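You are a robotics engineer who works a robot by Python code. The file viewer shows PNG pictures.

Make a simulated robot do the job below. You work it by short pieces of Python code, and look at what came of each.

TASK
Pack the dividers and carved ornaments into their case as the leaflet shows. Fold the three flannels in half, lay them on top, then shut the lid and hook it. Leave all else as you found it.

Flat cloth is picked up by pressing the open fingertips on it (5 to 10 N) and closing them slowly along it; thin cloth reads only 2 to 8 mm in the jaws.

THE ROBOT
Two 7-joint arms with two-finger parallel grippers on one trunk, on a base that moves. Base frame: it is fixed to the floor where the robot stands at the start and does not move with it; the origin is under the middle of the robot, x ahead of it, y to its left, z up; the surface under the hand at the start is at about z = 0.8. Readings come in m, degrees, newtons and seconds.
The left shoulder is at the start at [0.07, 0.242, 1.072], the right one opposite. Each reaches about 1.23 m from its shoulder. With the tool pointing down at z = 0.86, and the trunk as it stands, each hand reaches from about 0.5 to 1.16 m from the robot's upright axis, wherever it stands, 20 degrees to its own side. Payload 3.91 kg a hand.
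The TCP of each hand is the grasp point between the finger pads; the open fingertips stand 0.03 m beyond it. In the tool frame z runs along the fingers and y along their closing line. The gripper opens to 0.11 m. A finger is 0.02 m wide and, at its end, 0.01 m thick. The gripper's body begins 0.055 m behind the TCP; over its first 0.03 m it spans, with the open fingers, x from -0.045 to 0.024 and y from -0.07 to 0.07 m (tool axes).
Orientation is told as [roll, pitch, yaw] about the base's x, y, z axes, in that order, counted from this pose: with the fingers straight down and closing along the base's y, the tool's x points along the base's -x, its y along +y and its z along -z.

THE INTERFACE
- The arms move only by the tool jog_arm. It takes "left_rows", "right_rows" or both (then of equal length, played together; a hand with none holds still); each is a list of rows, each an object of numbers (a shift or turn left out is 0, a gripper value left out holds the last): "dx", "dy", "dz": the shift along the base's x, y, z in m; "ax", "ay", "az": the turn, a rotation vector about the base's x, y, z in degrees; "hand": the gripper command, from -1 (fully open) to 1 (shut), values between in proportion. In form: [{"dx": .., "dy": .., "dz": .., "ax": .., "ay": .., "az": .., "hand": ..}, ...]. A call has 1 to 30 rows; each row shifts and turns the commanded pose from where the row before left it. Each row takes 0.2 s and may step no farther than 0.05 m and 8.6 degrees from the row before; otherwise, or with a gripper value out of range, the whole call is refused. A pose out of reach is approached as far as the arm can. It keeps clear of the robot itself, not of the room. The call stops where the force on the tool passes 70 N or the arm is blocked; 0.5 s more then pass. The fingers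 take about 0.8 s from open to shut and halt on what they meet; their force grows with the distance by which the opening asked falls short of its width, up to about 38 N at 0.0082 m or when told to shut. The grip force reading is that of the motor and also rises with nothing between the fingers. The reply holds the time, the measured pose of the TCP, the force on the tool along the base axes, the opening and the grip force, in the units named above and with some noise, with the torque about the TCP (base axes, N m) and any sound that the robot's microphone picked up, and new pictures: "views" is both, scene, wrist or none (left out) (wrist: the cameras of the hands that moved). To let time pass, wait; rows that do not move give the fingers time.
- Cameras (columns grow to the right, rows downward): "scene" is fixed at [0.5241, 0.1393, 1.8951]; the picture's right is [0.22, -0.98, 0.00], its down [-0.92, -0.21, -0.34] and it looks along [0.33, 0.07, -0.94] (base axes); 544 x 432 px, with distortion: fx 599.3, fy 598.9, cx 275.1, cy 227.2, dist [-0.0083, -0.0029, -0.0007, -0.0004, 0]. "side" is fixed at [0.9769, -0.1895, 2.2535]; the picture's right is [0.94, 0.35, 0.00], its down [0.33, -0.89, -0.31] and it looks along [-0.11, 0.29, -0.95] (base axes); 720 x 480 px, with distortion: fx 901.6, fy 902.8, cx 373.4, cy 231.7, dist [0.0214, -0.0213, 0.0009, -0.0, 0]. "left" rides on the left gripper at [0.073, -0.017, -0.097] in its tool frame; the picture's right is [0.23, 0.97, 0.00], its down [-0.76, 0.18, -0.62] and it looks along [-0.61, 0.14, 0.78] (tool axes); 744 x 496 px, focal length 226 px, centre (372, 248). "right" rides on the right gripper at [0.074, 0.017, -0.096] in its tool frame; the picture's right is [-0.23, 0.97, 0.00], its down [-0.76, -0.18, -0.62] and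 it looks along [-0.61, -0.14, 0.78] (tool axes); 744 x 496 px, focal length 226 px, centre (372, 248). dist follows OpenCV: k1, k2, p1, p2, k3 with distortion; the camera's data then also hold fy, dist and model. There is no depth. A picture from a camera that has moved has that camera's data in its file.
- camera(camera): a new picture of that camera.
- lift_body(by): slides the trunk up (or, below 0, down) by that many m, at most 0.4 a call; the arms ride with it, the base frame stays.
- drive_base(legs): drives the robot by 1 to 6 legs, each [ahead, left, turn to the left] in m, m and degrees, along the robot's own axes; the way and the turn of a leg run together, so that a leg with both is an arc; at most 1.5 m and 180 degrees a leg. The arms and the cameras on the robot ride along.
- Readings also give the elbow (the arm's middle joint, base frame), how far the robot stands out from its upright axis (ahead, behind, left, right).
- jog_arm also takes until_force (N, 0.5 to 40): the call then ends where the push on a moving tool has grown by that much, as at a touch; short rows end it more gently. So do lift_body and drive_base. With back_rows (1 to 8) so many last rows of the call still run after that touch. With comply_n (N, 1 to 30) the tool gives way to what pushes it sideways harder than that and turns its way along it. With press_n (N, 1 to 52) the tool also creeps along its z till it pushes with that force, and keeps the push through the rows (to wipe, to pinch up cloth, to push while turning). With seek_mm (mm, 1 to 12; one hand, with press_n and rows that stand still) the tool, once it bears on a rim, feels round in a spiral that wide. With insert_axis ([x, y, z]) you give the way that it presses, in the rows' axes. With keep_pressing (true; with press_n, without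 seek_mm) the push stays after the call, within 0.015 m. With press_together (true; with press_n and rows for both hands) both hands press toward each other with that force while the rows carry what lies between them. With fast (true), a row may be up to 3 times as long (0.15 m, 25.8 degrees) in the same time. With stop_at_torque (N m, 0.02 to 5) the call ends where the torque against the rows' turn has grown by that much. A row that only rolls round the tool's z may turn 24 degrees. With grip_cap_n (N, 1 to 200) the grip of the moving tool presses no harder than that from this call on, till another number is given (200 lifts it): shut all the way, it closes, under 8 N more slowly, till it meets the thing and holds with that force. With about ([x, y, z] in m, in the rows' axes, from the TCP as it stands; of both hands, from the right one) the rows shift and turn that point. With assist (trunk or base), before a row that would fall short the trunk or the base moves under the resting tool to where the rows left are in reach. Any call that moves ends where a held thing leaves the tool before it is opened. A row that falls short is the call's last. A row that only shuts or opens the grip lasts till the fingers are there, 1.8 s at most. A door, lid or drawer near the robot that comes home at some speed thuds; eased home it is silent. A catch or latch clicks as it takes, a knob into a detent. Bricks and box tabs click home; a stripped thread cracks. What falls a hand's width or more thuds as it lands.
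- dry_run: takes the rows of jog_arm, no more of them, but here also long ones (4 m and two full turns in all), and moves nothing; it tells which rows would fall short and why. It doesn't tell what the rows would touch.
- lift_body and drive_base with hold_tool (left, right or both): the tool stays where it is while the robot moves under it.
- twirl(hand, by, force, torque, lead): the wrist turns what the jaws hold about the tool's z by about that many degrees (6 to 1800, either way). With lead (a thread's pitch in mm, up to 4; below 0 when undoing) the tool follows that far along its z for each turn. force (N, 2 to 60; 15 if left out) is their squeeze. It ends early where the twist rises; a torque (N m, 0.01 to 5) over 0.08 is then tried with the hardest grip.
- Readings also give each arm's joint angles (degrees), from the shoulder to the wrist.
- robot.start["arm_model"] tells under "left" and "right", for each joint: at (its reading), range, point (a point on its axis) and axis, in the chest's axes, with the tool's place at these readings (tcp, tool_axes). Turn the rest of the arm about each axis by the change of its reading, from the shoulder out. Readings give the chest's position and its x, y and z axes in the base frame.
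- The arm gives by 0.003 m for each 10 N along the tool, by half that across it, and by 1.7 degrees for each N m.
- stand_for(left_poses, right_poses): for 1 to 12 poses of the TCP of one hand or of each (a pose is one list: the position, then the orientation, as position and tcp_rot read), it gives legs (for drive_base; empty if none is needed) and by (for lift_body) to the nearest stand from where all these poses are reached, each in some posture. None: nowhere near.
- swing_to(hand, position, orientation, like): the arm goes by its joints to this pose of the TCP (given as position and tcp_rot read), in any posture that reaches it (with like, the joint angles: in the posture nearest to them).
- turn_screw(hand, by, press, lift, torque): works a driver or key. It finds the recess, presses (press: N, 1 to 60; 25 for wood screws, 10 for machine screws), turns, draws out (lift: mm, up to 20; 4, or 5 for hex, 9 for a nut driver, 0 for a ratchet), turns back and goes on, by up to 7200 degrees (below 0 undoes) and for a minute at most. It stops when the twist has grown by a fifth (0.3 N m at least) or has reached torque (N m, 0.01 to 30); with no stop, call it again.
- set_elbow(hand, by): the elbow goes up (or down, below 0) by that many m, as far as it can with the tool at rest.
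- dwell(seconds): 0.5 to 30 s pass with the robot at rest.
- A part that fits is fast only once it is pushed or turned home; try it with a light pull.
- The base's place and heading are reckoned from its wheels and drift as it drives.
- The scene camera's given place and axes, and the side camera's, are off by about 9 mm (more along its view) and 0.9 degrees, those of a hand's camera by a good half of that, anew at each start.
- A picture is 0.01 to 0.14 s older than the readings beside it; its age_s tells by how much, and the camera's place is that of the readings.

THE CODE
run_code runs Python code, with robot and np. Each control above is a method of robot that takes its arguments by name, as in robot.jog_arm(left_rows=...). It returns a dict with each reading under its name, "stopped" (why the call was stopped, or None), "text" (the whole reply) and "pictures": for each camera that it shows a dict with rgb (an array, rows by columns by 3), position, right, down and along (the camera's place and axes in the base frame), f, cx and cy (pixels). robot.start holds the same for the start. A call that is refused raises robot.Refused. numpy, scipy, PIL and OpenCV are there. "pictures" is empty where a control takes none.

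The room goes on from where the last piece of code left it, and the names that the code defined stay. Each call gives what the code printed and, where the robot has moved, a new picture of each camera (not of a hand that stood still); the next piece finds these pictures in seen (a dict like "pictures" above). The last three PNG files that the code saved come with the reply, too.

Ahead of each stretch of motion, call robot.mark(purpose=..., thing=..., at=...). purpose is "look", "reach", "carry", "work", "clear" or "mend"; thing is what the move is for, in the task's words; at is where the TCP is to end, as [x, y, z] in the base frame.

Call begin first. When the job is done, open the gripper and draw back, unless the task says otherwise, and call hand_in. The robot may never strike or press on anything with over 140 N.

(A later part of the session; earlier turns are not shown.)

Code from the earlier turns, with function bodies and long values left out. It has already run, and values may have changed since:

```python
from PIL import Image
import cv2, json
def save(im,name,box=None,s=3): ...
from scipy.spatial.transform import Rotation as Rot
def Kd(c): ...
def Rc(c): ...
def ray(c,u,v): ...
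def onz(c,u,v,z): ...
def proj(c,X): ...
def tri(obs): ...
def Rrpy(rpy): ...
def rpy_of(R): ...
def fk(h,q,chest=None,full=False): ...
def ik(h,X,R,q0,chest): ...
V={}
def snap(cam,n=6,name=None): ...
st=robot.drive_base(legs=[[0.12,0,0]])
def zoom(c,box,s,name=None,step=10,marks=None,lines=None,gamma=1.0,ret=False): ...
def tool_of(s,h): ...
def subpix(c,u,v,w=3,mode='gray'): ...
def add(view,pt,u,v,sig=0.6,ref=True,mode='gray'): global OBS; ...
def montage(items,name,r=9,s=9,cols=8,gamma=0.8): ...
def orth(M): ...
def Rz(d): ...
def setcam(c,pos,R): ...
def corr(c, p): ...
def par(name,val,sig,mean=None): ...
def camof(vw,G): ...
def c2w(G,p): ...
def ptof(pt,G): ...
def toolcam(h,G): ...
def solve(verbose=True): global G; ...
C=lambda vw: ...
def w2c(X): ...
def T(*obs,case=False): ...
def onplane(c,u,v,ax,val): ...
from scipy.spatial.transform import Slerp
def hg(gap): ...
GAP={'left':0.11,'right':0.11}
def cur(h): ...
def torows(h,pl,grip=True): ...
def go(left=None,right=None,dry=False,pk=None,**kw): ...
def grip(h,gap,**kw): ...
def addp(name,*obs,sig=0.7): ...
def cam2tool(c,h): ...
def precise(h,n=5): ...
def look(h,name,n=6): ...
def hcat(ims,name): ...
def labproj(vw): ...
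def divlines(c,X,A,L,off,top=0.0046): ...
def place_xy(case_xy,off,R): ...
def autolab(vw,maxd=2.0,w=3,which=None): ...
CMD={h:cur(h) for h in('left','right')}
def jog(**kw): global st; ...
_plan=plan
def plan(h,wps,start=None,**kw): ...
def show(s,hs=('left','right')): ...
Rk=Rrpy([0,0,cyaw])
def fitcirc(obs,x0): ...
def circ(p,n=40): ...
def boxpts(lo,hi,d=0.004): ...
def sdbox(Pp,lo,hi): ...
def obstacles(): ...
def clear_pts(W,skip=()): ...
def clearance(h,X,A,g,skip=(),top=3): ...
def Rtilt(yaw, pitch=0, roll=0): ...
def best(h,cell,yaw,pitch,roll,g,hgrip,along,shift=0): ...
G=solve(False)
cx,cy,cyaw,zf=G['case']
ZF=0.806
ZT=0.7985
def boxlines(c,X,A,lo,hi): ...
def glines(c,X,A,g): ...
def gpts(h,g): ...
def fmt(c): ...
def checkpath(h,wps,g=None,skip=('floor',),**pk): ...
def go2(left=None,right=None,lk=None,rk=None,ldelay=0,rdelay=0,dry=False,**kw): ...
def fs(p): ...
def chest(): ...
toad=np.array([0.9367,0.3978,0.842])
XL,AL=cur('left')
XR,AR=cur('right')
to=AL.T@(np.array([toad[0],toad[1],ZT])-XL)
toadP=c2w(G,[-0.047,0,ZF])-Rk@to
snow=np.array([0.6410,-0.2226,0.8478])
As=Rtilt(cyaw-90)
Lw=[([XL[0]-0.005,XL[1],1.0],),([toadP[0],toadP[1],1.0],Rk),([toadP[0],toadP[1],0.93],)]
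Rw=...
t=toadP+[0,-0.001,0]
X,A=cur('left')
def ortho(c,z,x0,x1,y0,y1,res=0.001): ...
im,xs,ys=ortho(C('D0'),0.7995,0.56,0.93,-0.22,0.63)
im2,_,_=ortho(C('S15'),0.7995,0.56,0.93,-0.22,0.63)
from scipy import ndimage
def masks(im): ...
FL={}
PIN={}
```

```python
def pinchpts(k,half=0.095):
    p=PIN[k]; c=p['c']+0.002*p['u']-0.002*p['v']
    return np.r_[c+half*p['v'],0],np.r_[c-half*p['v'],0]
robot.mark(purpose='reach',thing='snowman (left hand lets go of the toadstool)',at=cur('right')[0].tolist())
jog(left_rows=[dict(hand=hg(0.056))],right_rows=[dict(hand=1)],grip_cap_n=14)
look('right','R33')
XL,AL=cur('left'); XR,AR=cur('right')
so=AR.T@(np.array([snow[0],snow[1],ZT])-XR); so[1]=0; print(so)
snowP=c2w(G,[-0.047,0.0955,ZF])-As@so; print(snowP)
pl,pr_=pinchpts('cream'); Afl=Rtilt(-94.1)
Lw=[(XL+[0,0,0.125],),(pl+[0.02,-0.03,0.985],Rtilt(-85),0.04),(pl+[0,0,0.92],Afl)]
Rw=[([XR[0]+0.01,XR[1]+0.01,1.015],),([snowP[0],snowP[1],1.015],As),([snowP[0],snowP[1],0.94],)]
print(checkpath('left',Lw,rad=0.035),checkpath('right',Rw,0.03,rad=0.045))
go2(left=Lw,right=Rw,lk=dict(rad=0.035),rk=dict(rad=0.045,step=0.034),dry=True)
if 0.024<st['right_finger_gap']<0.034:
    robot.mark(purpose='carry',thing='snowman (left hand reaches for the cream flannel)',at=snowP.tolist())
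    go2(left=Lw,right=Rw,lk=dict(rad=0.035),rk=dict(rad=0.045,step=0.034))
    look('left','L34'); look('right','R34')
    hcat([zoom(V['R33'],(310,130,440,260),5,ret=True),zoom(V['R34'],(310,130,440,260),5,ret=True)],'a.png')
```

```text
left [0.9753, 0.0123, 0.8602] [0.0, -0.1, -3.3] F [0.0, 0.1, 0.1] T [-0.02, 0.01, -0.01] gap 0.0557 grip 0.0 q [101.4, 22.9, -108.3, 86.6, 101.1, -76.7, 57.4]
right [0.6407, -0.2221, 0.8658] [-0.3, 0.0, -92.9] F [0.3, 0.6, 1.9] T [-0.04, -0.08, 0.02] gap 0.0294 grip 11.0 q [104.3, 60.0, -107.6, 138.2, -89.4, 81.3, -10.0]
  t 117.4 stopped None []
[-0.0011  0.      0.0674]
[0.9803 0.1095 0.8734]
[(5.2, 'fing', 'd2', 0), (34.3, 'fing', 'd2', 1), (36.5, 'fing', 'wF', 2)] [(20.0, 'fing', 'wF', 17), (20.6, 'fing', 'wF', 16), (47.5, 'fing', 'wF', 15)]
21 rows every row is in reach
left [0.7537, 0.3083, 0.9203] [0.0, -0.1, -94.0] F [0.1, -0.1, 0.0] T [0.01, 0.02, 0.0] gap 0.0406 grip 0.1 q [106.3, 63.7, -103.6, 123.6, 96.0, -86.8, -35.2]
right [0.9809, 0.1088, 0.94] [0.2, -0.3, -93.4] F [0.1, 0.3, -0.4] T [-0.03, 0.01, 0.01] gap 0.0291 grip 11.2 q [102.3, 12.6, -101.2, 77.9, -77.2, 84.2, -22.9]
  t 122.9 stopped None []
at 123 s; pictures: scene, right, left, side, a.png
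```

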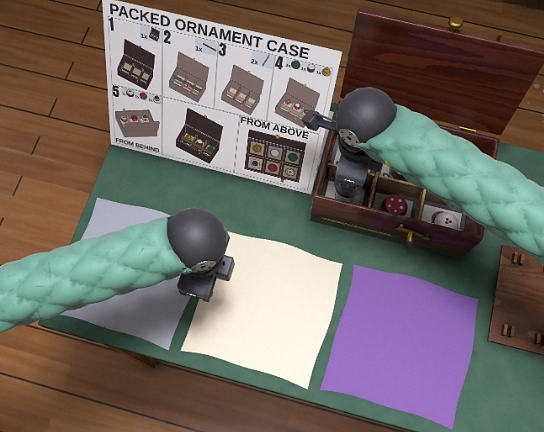

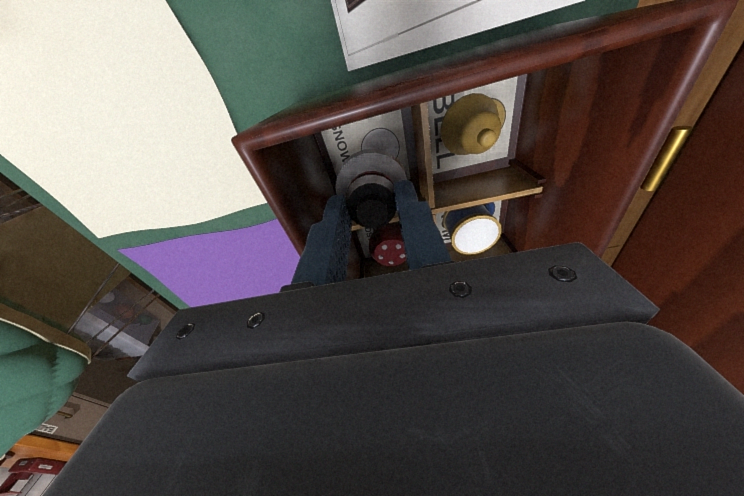

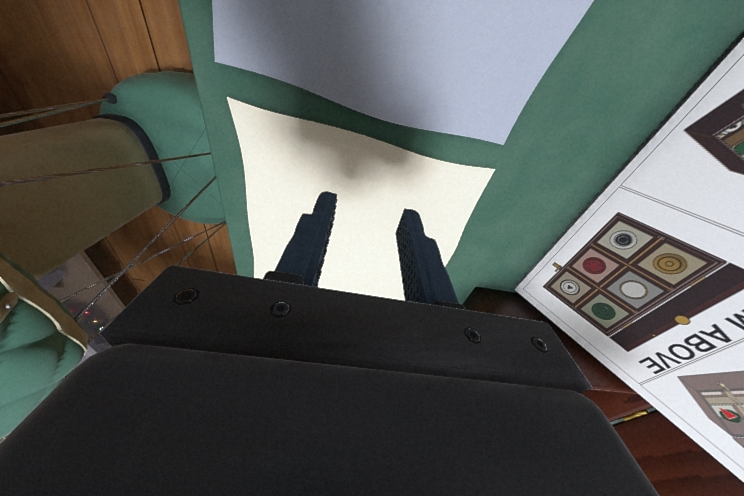

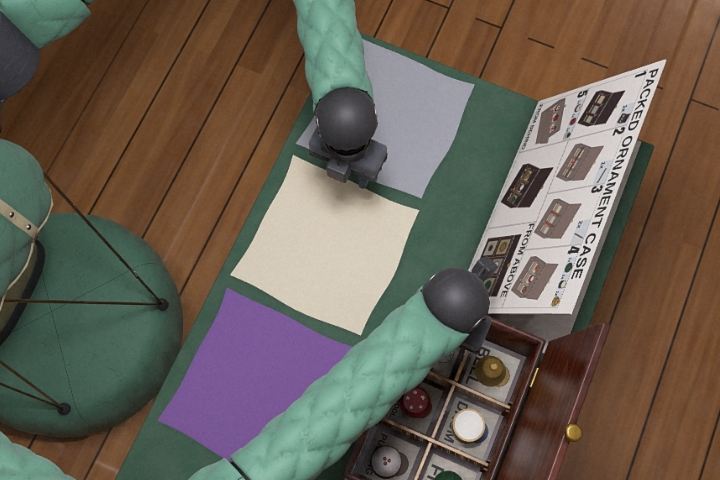

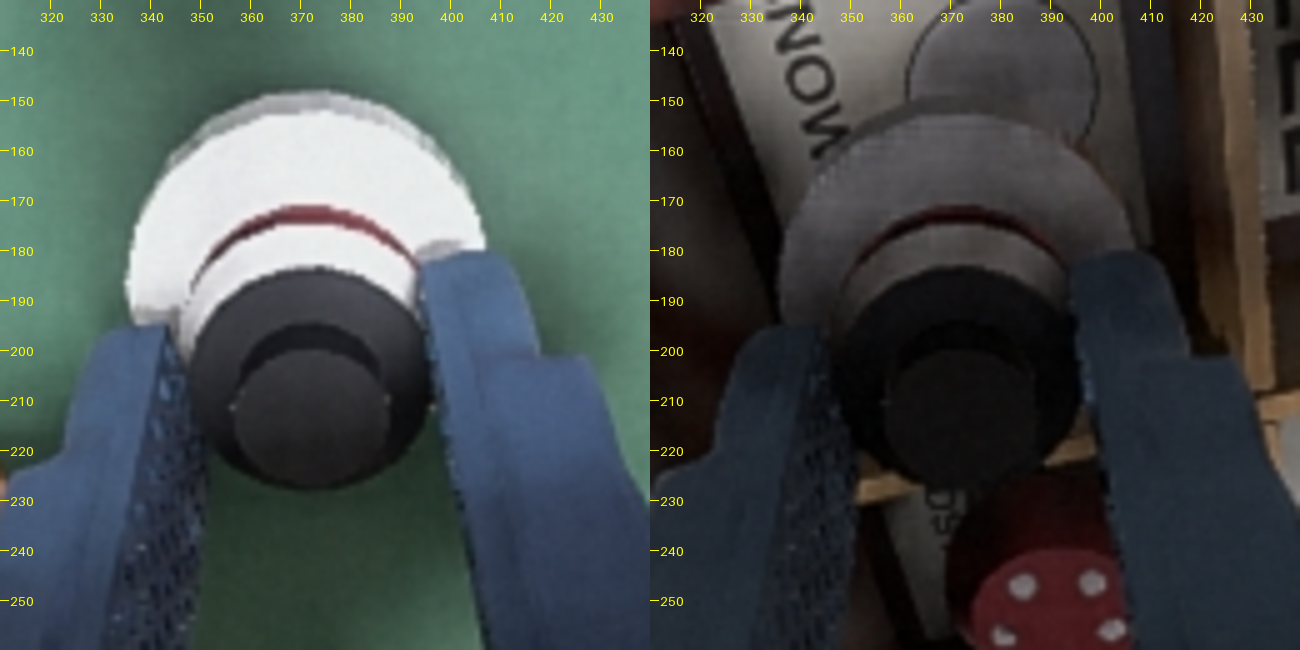

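```python
go(right=[(snowP-[0,0,0.003],As)],pk=dict(step=0.01),until_force=3)
look('right','R35')
X,A=cur('right'); print(w2c(X+A@so),fmt(clearance('right',X,A,0.04,top=3)))
```

```text
right [0.9811, 0.1088, 0.8735] [0.1, -0.3, -93.4] F [0.4, 0.6, -0.2] T [-0.08, 0.03, 0.01] gap 0.0294 grip 11.1 q [98.5, 12.4, -102.9, 78.3, -80.2, 80.8, -22.3]
  t 126.5 stopped stopped in row 9 (right hand): the force on the tool changed by as much as was asked; the commanded pose now lies on the row's line, as far along as the tool got []
[-0.0442  0.0953  0.8062] [(9.8, 'body', 'wF'), (11.3, 'fing', 'dL'), (12.5, 'fing', 'wF')]
at 127 s; pictures: scene, right, side
```

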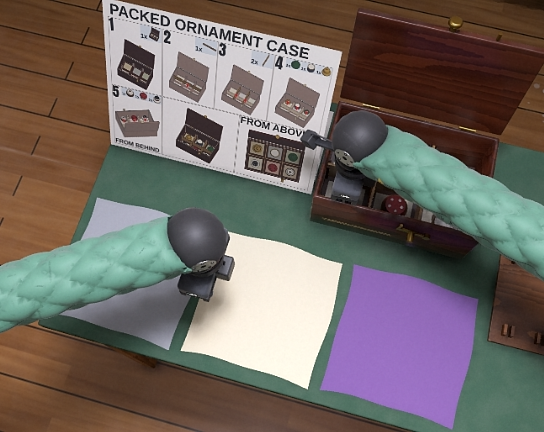

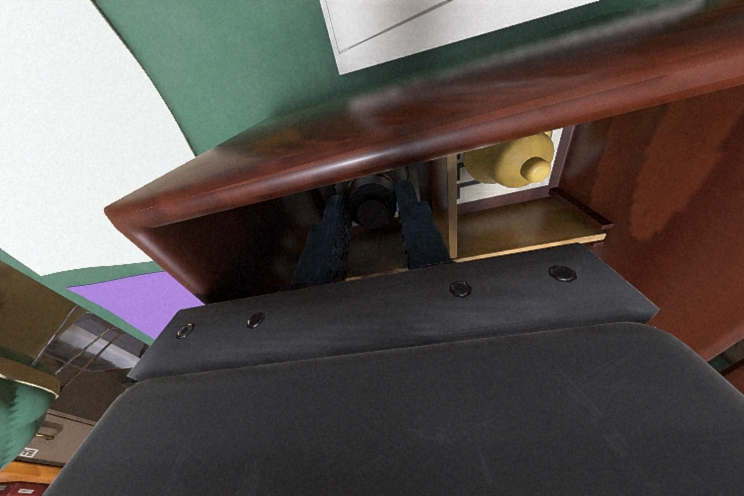

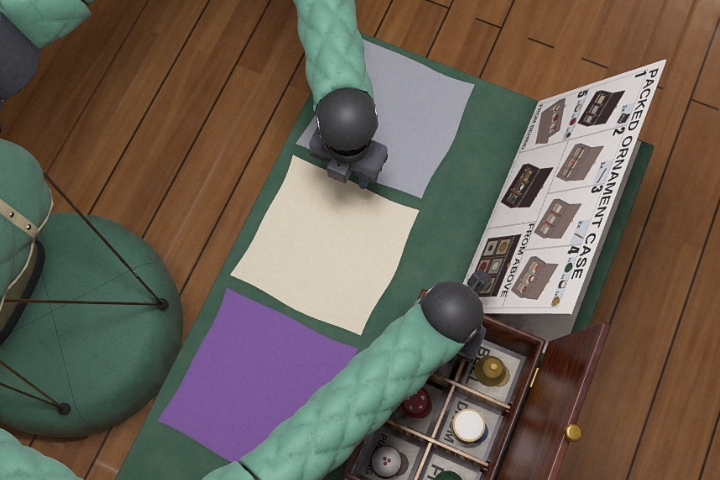

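```python
XR,AR=cur('right')
Rw=[(XR+[0,0,0.115],),(pr_+[0.03,0,0.985],Afl),(pr_+[0,0,0.92],),(pr_+[0,0,0.838],)]
Lw=[(pl+[0,0,0.838],Afl)]
N=len(plan('right',Rw,rad=[0.035,0.035,0.02])[1])
rows=go2(left=Lw,right=Rw,lk=dict(n=5),ldelay=N-5,rk=dict(rad=[0.035,0.035,0.02]),dry=True)
print(checkpath('right',Rw,0.04,rad=[0.035,0.035,0.02]))
# also test the way to the case with both hands
def pair(case_x,z,half=0.095,yaw=None,cy_=0.0):
    return c2w(G,[case_x,cy_+half,z]),c2w(G,[case_x,cy_-half,z])
a,b=pair(0.04,0.90)
ex=dict(left_rows=[dict(dx=float(x[0]),dy=float(x[1]),dz=float(x[2])) for x in [pl+[0,0,0.83]-cur('left')[0],[0,0,0.2],a+[0,0,0.13]-pl-[0,0,1.03],[0,0,-0.13]]],
 right_rows=[dict(dx=float(x[0]),dy=float(x[1]),dz=float(x[2])) for x in [pr_+[0,0,0.83]-cur('right')[0],[0,0,0.2],b+[0,0,0.13]-pr_-[0,0,1.03],[0,0,-0.13]]])
print(robot.dry_run(**ex)['text'])
```

```text
13 rows every row is in reach
[(9.5, 'fing', 'table', 12), (11.2, 'fing', 'wF', 0), (16.3, 'fing', 'wF', 1)]
every row is in reach
at 127 s; pictures: scene, side
```

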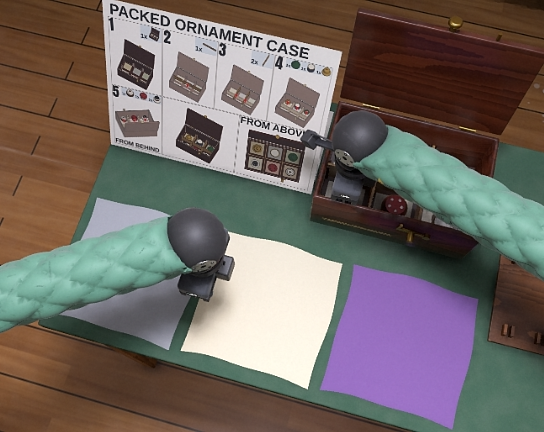

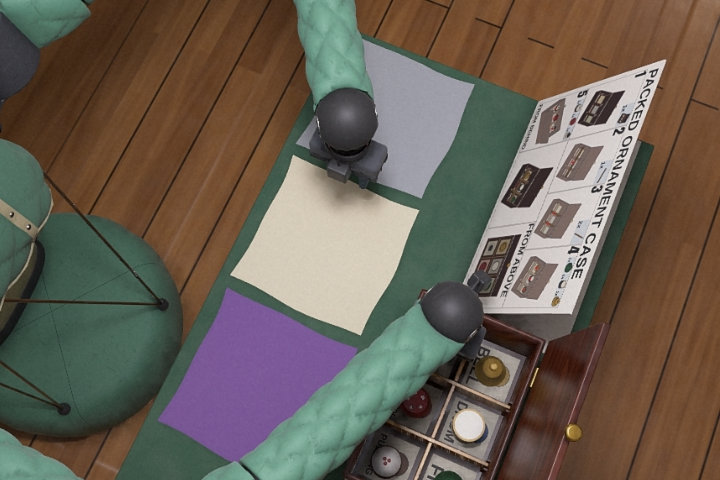

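```python
robot.mark(purpose='clear',thing='snowman',at=(XR+[0,0,0.115]).tolist())
grip('right',0.04)
robot.mark(purpose='reach',thing='cream flannel',at=(pr_+[0,0,0.83]).tolist())
Rw=[(XR+[0,0,0.115],),(pr_+[0.03,0,0.985],Afl,0.05),(pr_+[0,0,0.92],),(pr_+[0,0,0.834],)]
Lw=[(pl+[0,0,0.834],Afl,0.05)]
N=len(plan('right',Rw,rad=[0.035,0.035,0.02])[1])
go2(left=Lw,right=Rw,lk=dict(n=5),ldelay=N-5,rk=dict(rad=[0.035,0.035,0.02]))
snap('scene',8,'S36'); snap('side',8,'D36'); look('left','L36'); look('right','R36')
hcat([zoom(V['S36'],(300,90,510,260),4,gamma=0.75,step=50,ret=True),zoom(V['D36'],(335,280,560,480),3.4,gamma=0.75,step=50,ret=True)],'a.png')
```

```text
right [0.9811, 0.1096, 0.8738] [0.1, -0.3, -92.9] F [0.3, 0.3, -0.1] T [-0.04, 0.04, 0.0] gap 0.0403 grip 0.0 q [98.5, 12.3, -102.8, 78.1, -80.1, 80.9, -22.8]
  t 127.1 stopped None []
left [0.7538, 0.3081, 0.8331] [-0.2, -0.2, -94.0] F [0.0, 0.1, 0.2] T [-0.01, 0.0, 0.01] gap 0.0486 grip 0.0 q [100.2, 63.3, -107.1, 123.3, 89.2, -80.6, -34.7]
right [0.7398, 0.1188, 0.8335] [-0.3, 0.3, -93.9] F [0.1, 0.3, -0.1] T [-0.03, 0.01, 0.01] gap 0.0493 grip 0.1 q [100.0, 17.5, -105.3, 111.2, -85.6, 74.8, 6.0]
  t 130.1 stopped None []
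at 130 s; pictures: scene, right, left, side, a.png
```

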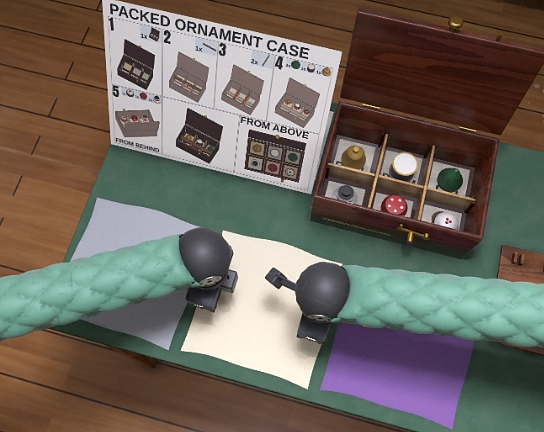

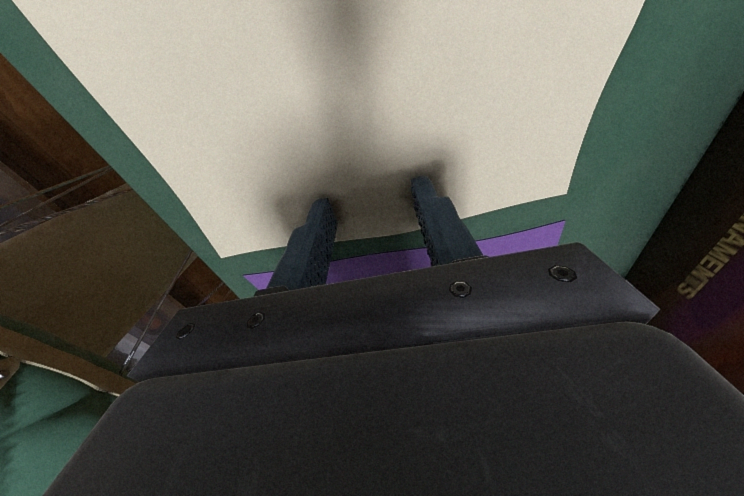

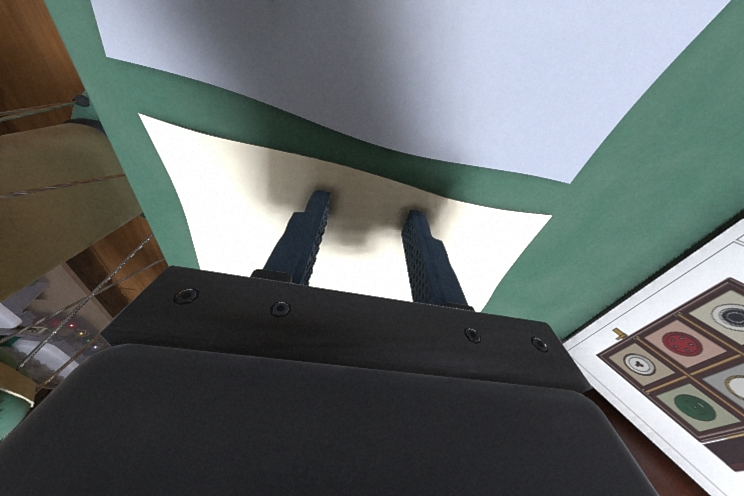

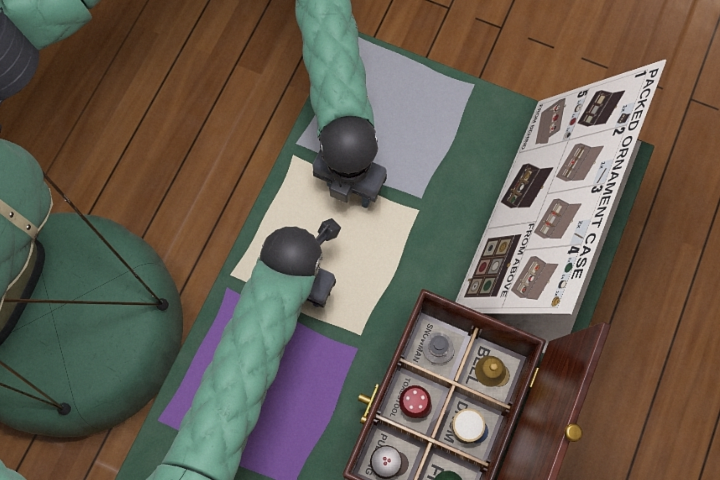

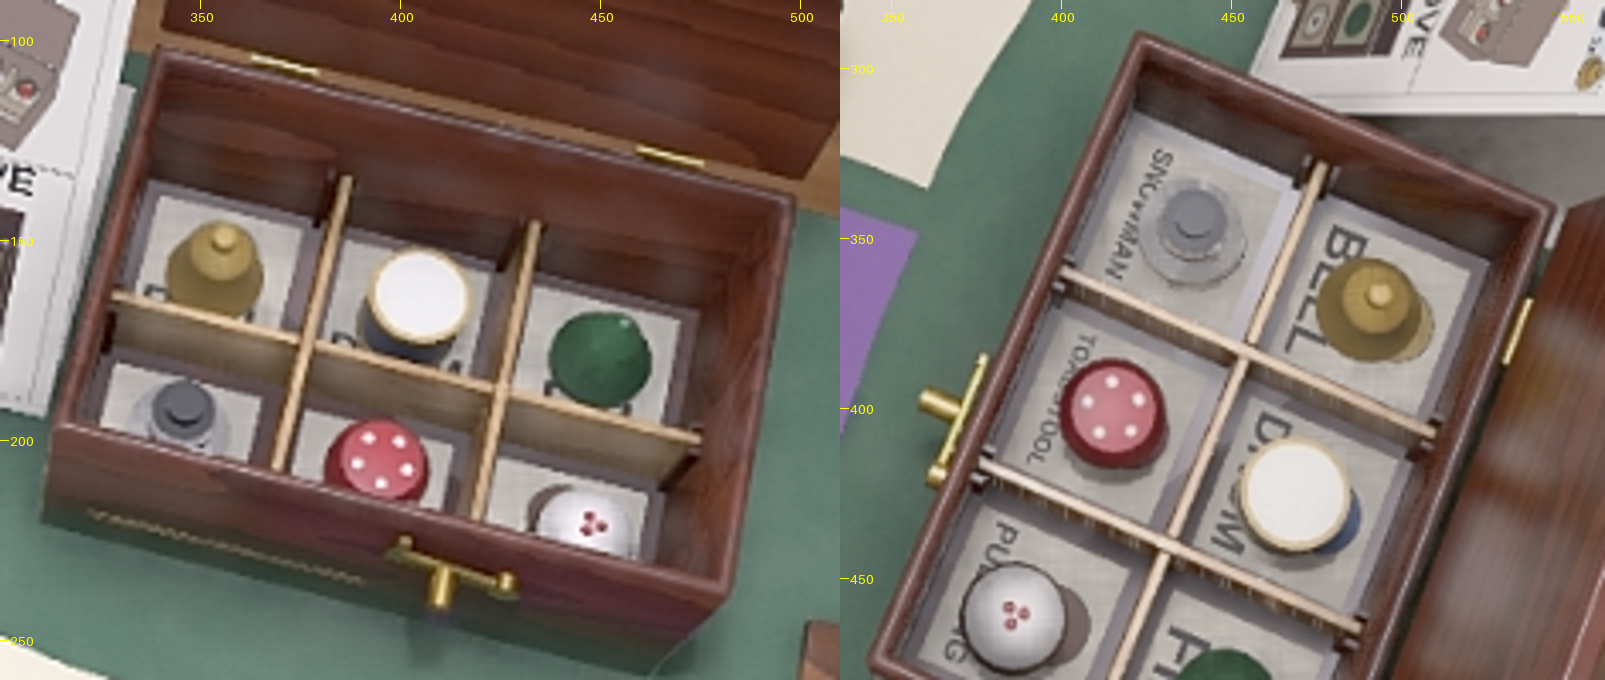

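```python
def pinch(n=7):
    rows=[dict(dx=0.0) for _ in range(5)]+[dict(hand=hg(g)) for g in(0.043,0.036,0.029,0.022,0.015,0.0)]
    return jog(left_rows=[dict(r) for r in rows],right_rows=[dict(r) for r in rows],press_n=n,grip_cap_n=200)
robot.mark(purpose='work',thing='cream flannel',at=(pr_+[0,0,0.828]).tolist())
pinch()
look('left','L37'); look('right','R37')
hcat([zoom(V['L37'],(270,110,470,310),4,gamma=0.8,step=50,ret=True),zoom(V['R37'],(270,110,470,310),4,gamma=0.8,step=50,ret=True)],'a.png')
```

```text
left [0.7538, 0.308, 0.8308] [0.4, 0.1, -94.1] F [0.8, 1.0, 5.3] T [0.07, 0.0, -0.01] gap 0.0026 grip 38.2 q [99.8, 63.2, -107.1, 123.4, 88.3, -80.5, -34.5]
right [0.7403, 0.1194, 0.8313] [-0.2, 0.2, -93.8] F [-0.4, 1.5, 8.3] T [-0.08, 0.07, 0.02] gap 0.0022 grip 38.2 q [99.7, 17.4, -105.3, 111.0, -85.9, 74.8, 5.8]
  t 134.7 stopped None []
at 135 s; pictures: scene, right, left, side, a.png
```

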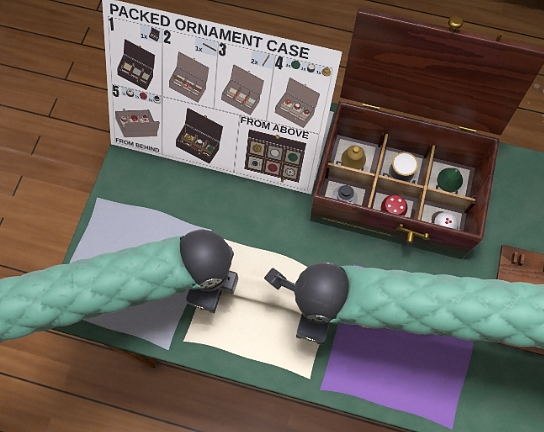

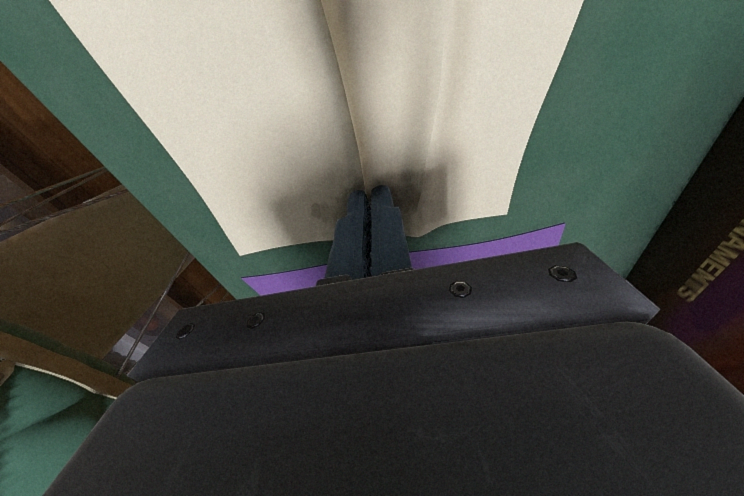

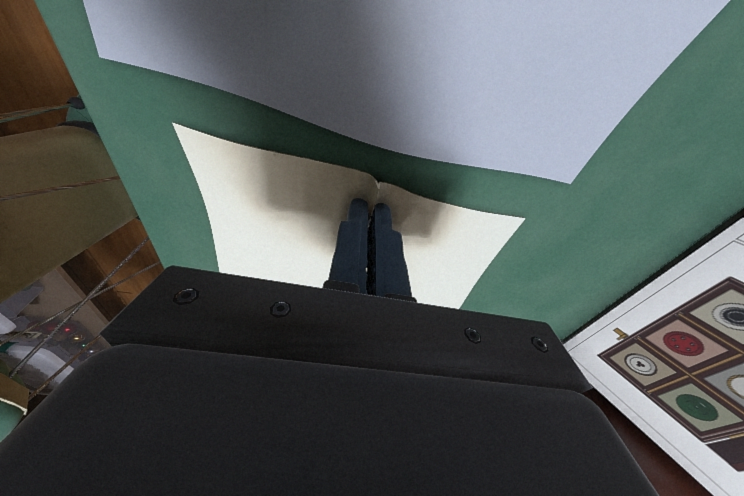

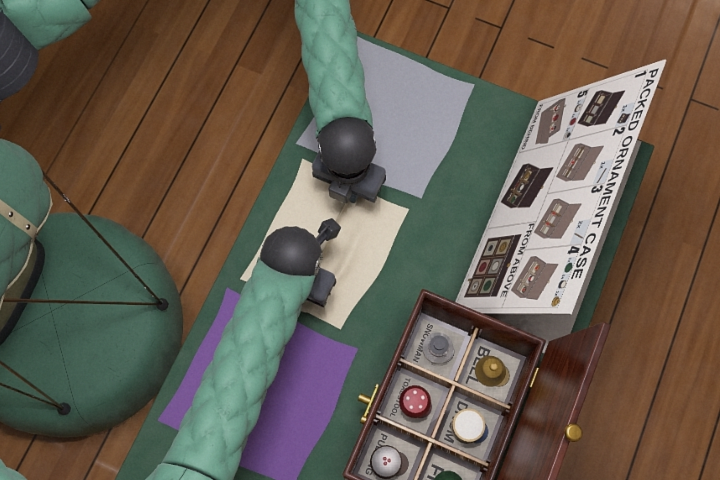

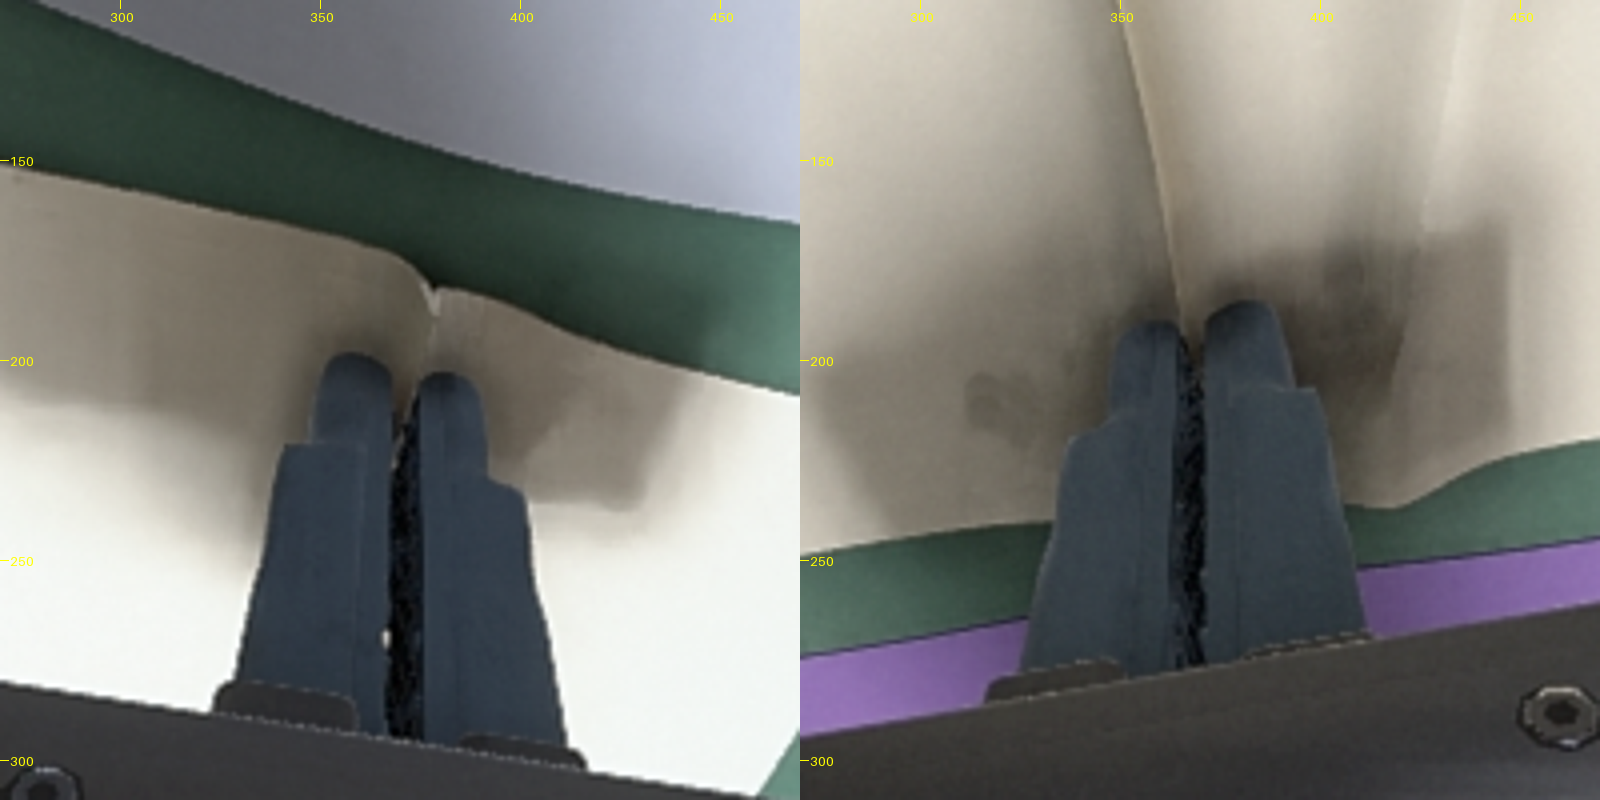

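```python
p=PIN['cream']
def incl(X,k='cream'): p=PIN[k]; d=X[:2]-p['c']; return np.round([d@p['u'],d@p['v']],4)
print('R corners',incl(onz(C('R37'),240,255,0.8)),incl(onz(C('R37'),508,214,0.8)),'before',incl(onz(C('R36'),221,257,0.8)),incl(onz(C('R36'),567,193,0.8)))
print('L corners',incl(onz(C('L37'),172,122,0.8)),incl(onz(C('L37'),526,218,0.8)),'before',incl(onz(C('L36'),138,112,0.8)),incl(onz(C('L36'),552,215,0.8)))
XL,AL=cur('left'); XR,AR=cur('right')
a,b=pair(-0.16,1.03)
robot.mark(purpose='work',thing='cream flannel',at=[float(XR[0]),float(XR[1]),0.98])
go(left=[(XL+[0,0,0.15],)],right=[(XR+[0,0,0.15],)],pk=dict(step=0.022))
look('left','L38'); look('right','R38'); snap('scene',6,'S38'); snap('side',6,'D38')
hcat([zoom(V['S38'],(150,190,370,400),3.5,step=50,ret=True),zoom(V['D38'],(220,110,440,340),3.5,step=50,ret=True)],'a.png')
```

```text
R corners [-0.1006 -0.1159] [ 0.0868 -0.1243] before [-0.1188 -0.1164] [ 0.1203 -0.1194]
L corners [-0.1036  0.1209] [0.1015 0.1126] before [-0.1212  0.1203] [0.1172 0.118 ]
left [0.7537, 0.308, 0.9775] [0.2, -0.1, -94.1] F [-0.2, -0.9, -0.1] T [-0.01, -0.03, 0.0] gap 0.0026 grip 37.8 q [108.8, 63.5, -99.9, 122.6, 100.1, -91.1, -35.6]
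right [0.7421, 0.1191, 0.9784] [-0.3, 0.2, -93.9] F [0.4, 0.9, -0.3] T [0.03, 0.04, 0.01] gap 0.0022 grip 38.5 q [107.5, 18.9, -97.4, 110.2, -75.1, 82.5, 3.3]
  t 137.0 stopped None []
at 138 s; pictures: scene, right, left, side, a.png
```

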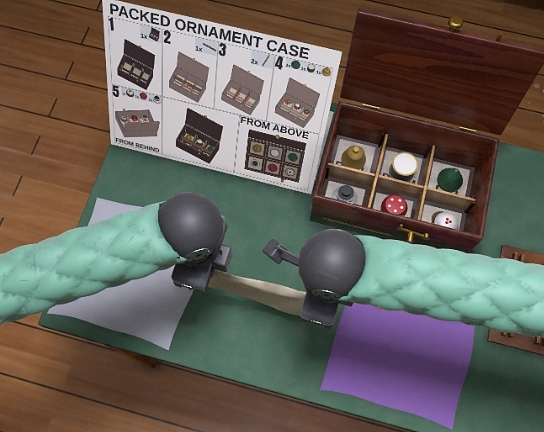

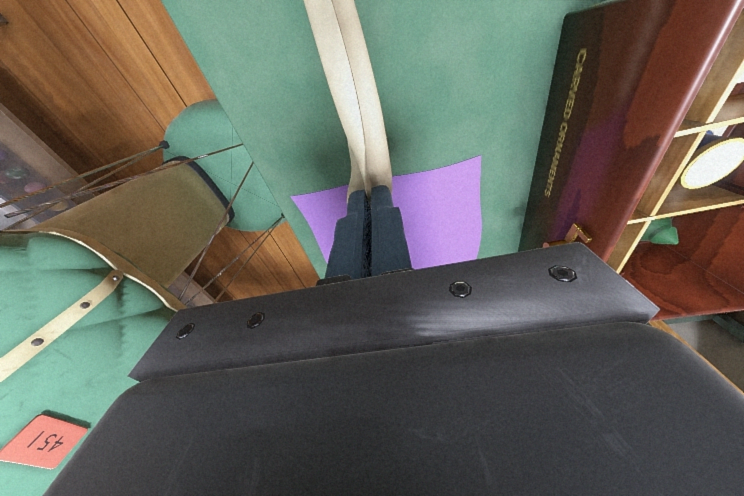

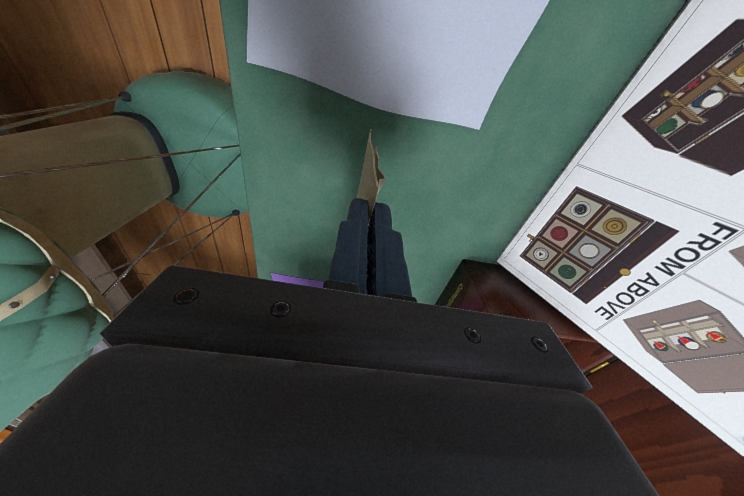

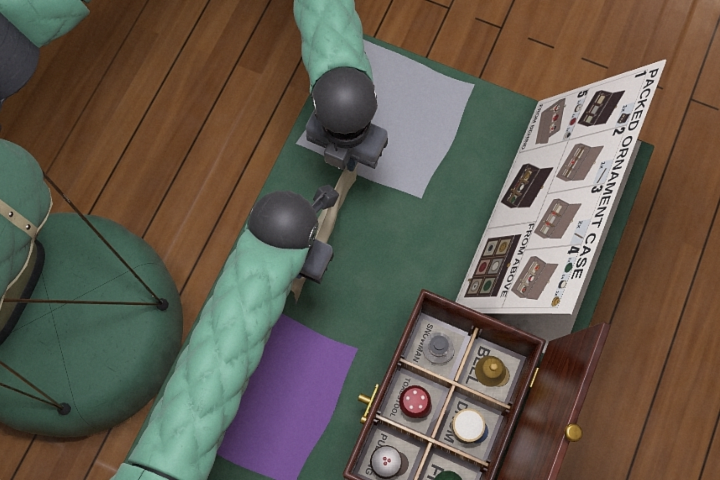

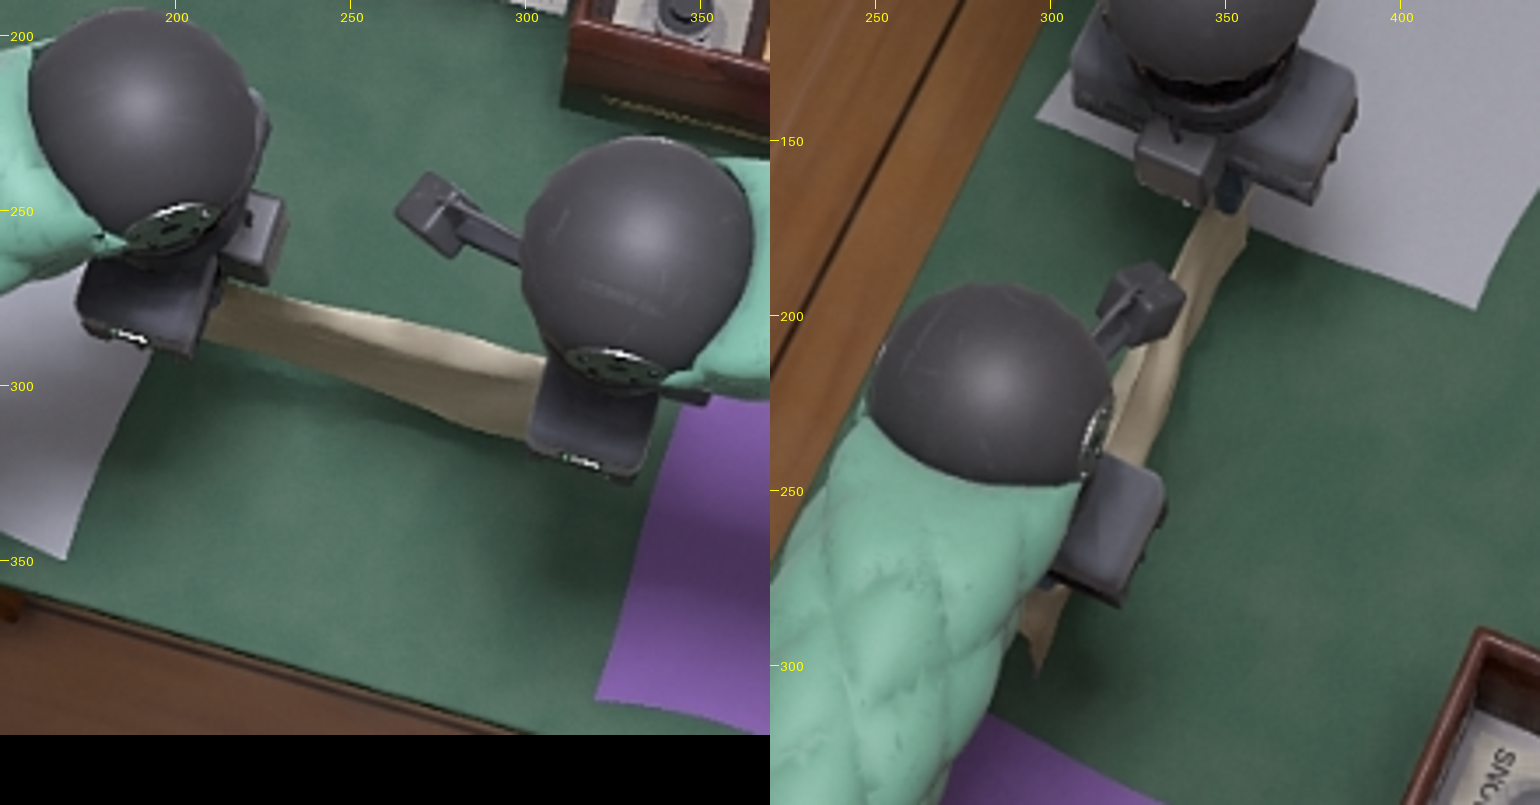

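```python
Acs=Rtilt(cyaw-90)
def layway(zend,xend=0.04,cy_=0.0,half=0.095):
    pts=[(-0.19,1.025),(-0.10,1.015),(-0.035,0.968),(0.003,max(0.935,zend+0.03)),(xend,zend)]
    L=[];R=[]
    for x,z in pts:
        a,b=pair(x,z,half,cy_=cy_); L.append((a,Acs)); R.append((b,Acs))
    return L,R
XL,AL=cur('left'); XR,AR=cur('right'); half=np.linalg.norm((CMD['left'][0]-CMD['right'][0])[:2])/2; print(half)
Lw,Rw=layway(0.897,cy_=0.0,half=half)
def pairrows(Lw,Rw,steps):
    # the middle between the hands follows one path; both hands keep their offsets
    m0=(CMD['left'][0]+CMD['right'][0])/2; d0=(CMD['left'][0]-CMD['right'][0])/2; d1=(Lw[0][0]-Rw[0][0])/2
    mids=[((l[0]+r[0])/2,) for l,r in zip(Lw,Rw)]
    _,out=_plan('left',mids,start=(m0,CMD['left'][1]),step=0.002,rad=[0.05,0.03,0.02,0.015],ease=False)
    M=np.vstack([m0]+[o[0] for o in out]); s=np.r_[0,np.cumsum(np.linalg.norm(np.diff(M,axis=0),axis=1))]
    cxs=w2c(M)[:,0]; ss=[0.0]; 
    while ss[-1]<s[-1]:
        x=np.interp(ss[-1],s,cxs); v=np.interp(x,[-0.22,-0.13],steps); v=min(v,0.012+0.01*(len(ss)-1)); ss.append(ss[-1]+v)
    ss=np.array(ss)*s[-1]/ss[-1]; sA=np.interp(-0.15,cxs,s)
    res={}
    for h,sg,W in(('left',1,Lw),('right',-1,Rw)):
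        sl=Slerp([0,1],Rot.from_matrix(np.array([CMD[h][1],W[0][1]]))); o=[]
        for x in ss[1:]:
            k=min(1,x/sA); o.append((np.array([np.interp(x,s,M[:,j]) for j in range(3)])+sg*(d0*(1-k)+d1*k),sl(k).as_matrix(),GAP[h]))
        res[h]=(CMD[h],o)
    return res
res=pairrows(Lw,Rw,[0.035,0.016]); print(len(res['left'][1]))
for h in res: print(h,sorted([(clearance(h,p,R,0.003,top=1)[0],i) for i,(p,R,g) in enumerate(res[h][1])])[:2])
rows={h+'_rows':torows(h,res[h]) for h in res}
print(robot.dry_run(**rows)['text'])
robot.mark(purpose='carry',thing='cream flannel',at=Rw[-1][0].tolist())
jog(**rows)
look('left','L39'); look('right','R39'); snap('scene',6,'S39'); snap('side',6,'D39')
hcat([zoom(V['S39'],(300,90,510,260),4,gamma=0.75,step=50,ret=True),zoom(V['D39'],(335,280,560,480),3.4,gamma=0.75,step=50,ret=True)],'a.png')
```

```text
0.09424106742285979
23
left [((np.float64(8.8), 'body', 'lid'), 22), ((np.float64(21.7), 'body', 'lid'), 21)]
right [((np.float64(8.8), 'body', 'lid'), 22), ((np.float64(21.7), 'body', 'lid'), 21)]
every row is in reach
left [1.067, 0.1022, 0.8948] [-0.3, 0.0, -93.2] F [-0.3, -1.2, 0.2] T [-0.04, -0.03, -0.01] gap 0.0026 grip 38.0 q [98.5, 25.3, -101.7, 73.8, 99.3, -84.2, -46.0]
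right [1.0566, -0.0863, 0.894] [0.1, 0.0, -93.3] F [0.1, 1.4, 0.1] T [0.02, 0.02, 0.0] gap 0.0022 grip 38.1 q [98.9, 25.1, -102.3, 75.7, -80.6, 83.4, -37.4]
  t 143.6 stopped None []
at 144 s; pictures: scene, right, left, side, a.png
```

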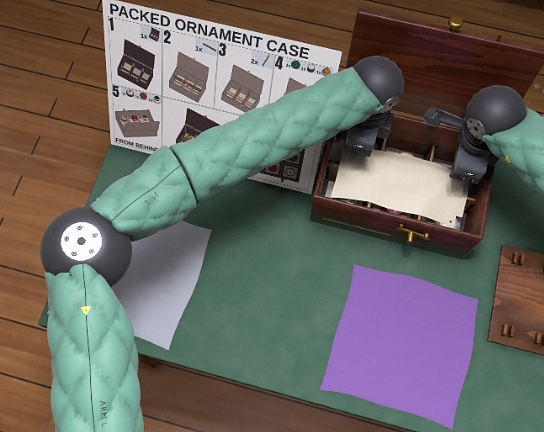

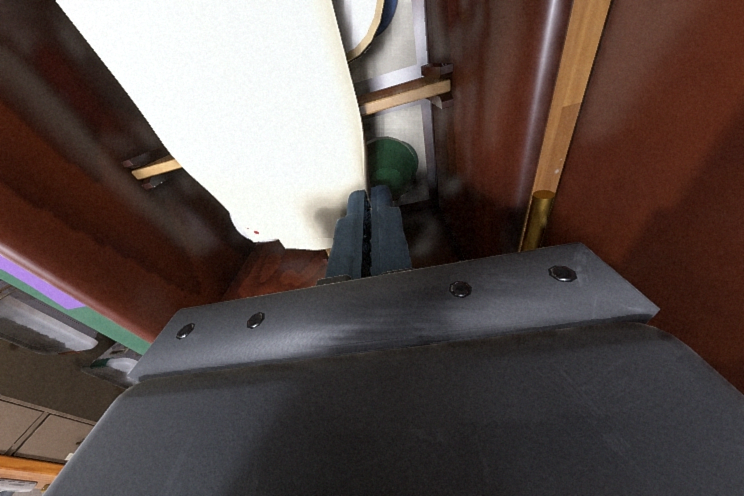

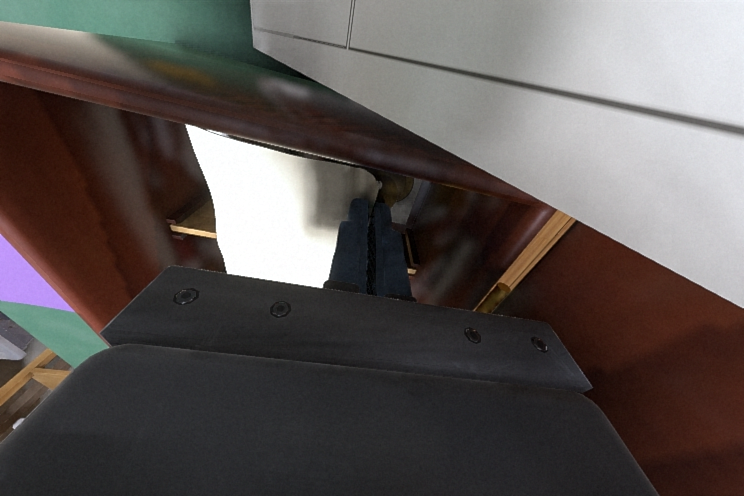

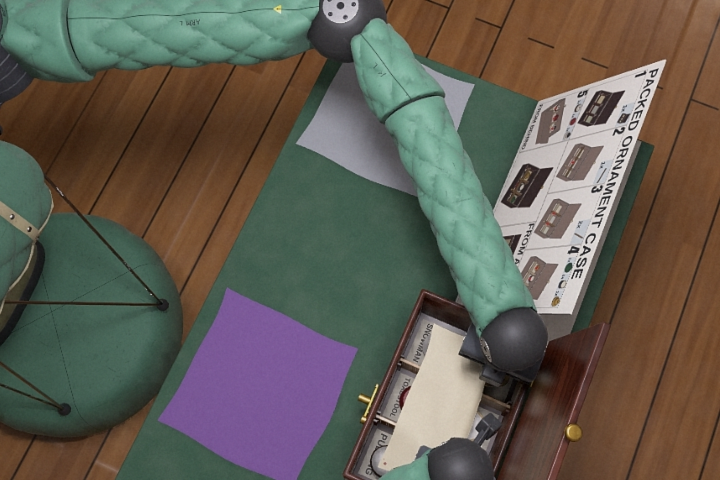

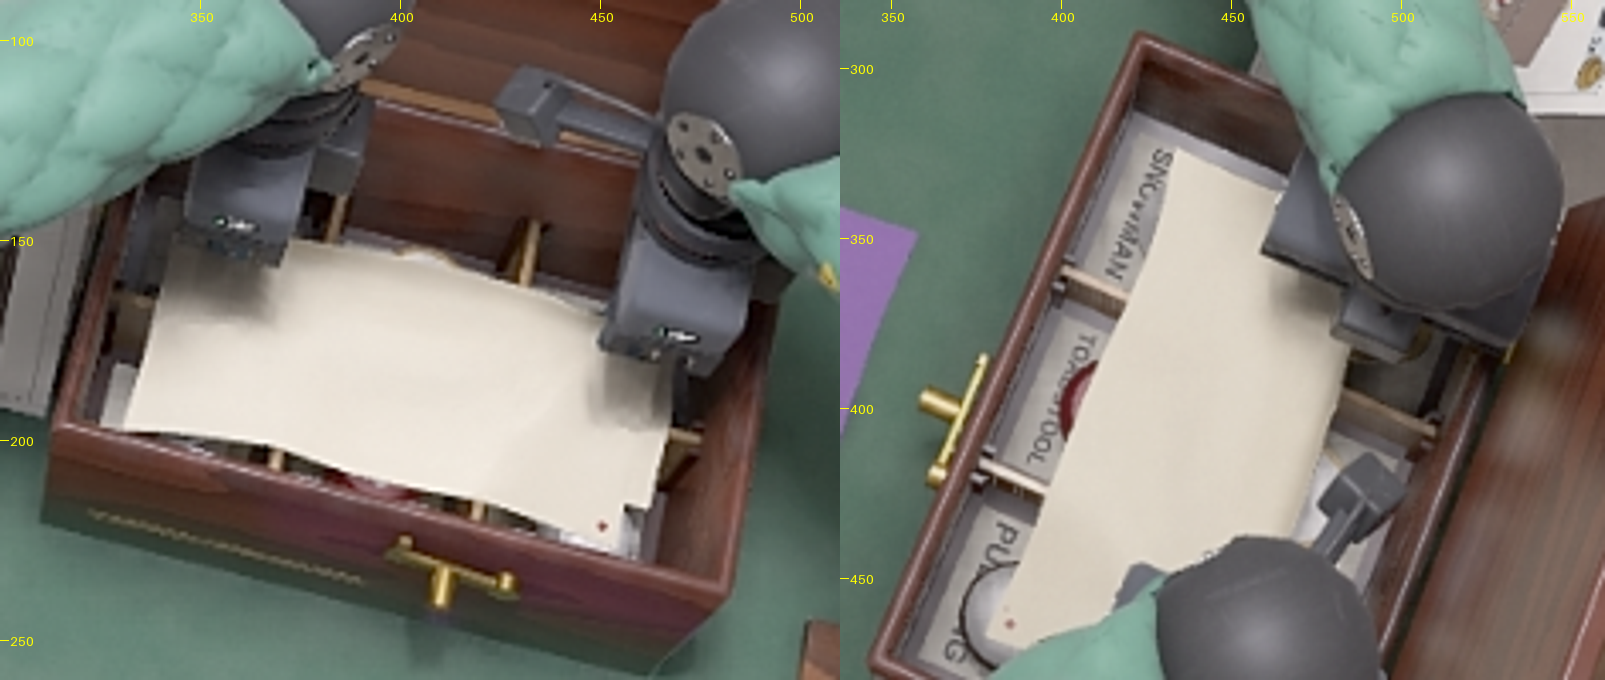

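```python
def zoomc(c,box,s,lo=150,hi=255,**k):
    rgb=np.clip((c['rgb'].astype(float)-lo)/(hi-lo)*255,0,255).astype(np.uint8); return zoom(rgb,box,s,ret=True,**k)
hcat([zoom(V['R39'],(170,150,350,290),4.5,ret=True,step=20),zoomc(V['R39'],(170,150,350,290),4.5,190,255,step=20)],'a.png')
hcat([zoom(V['S39'],(420,185,485,240),12,ret=True),zoomc(V['S39'],(420,185,485,240),12,170,255)],'b.png')
zoom(V['L39'],(170,100,420,230),6,'c.png')
```

```text
at 144 s; pictures: a.png, b.png, c.png
```

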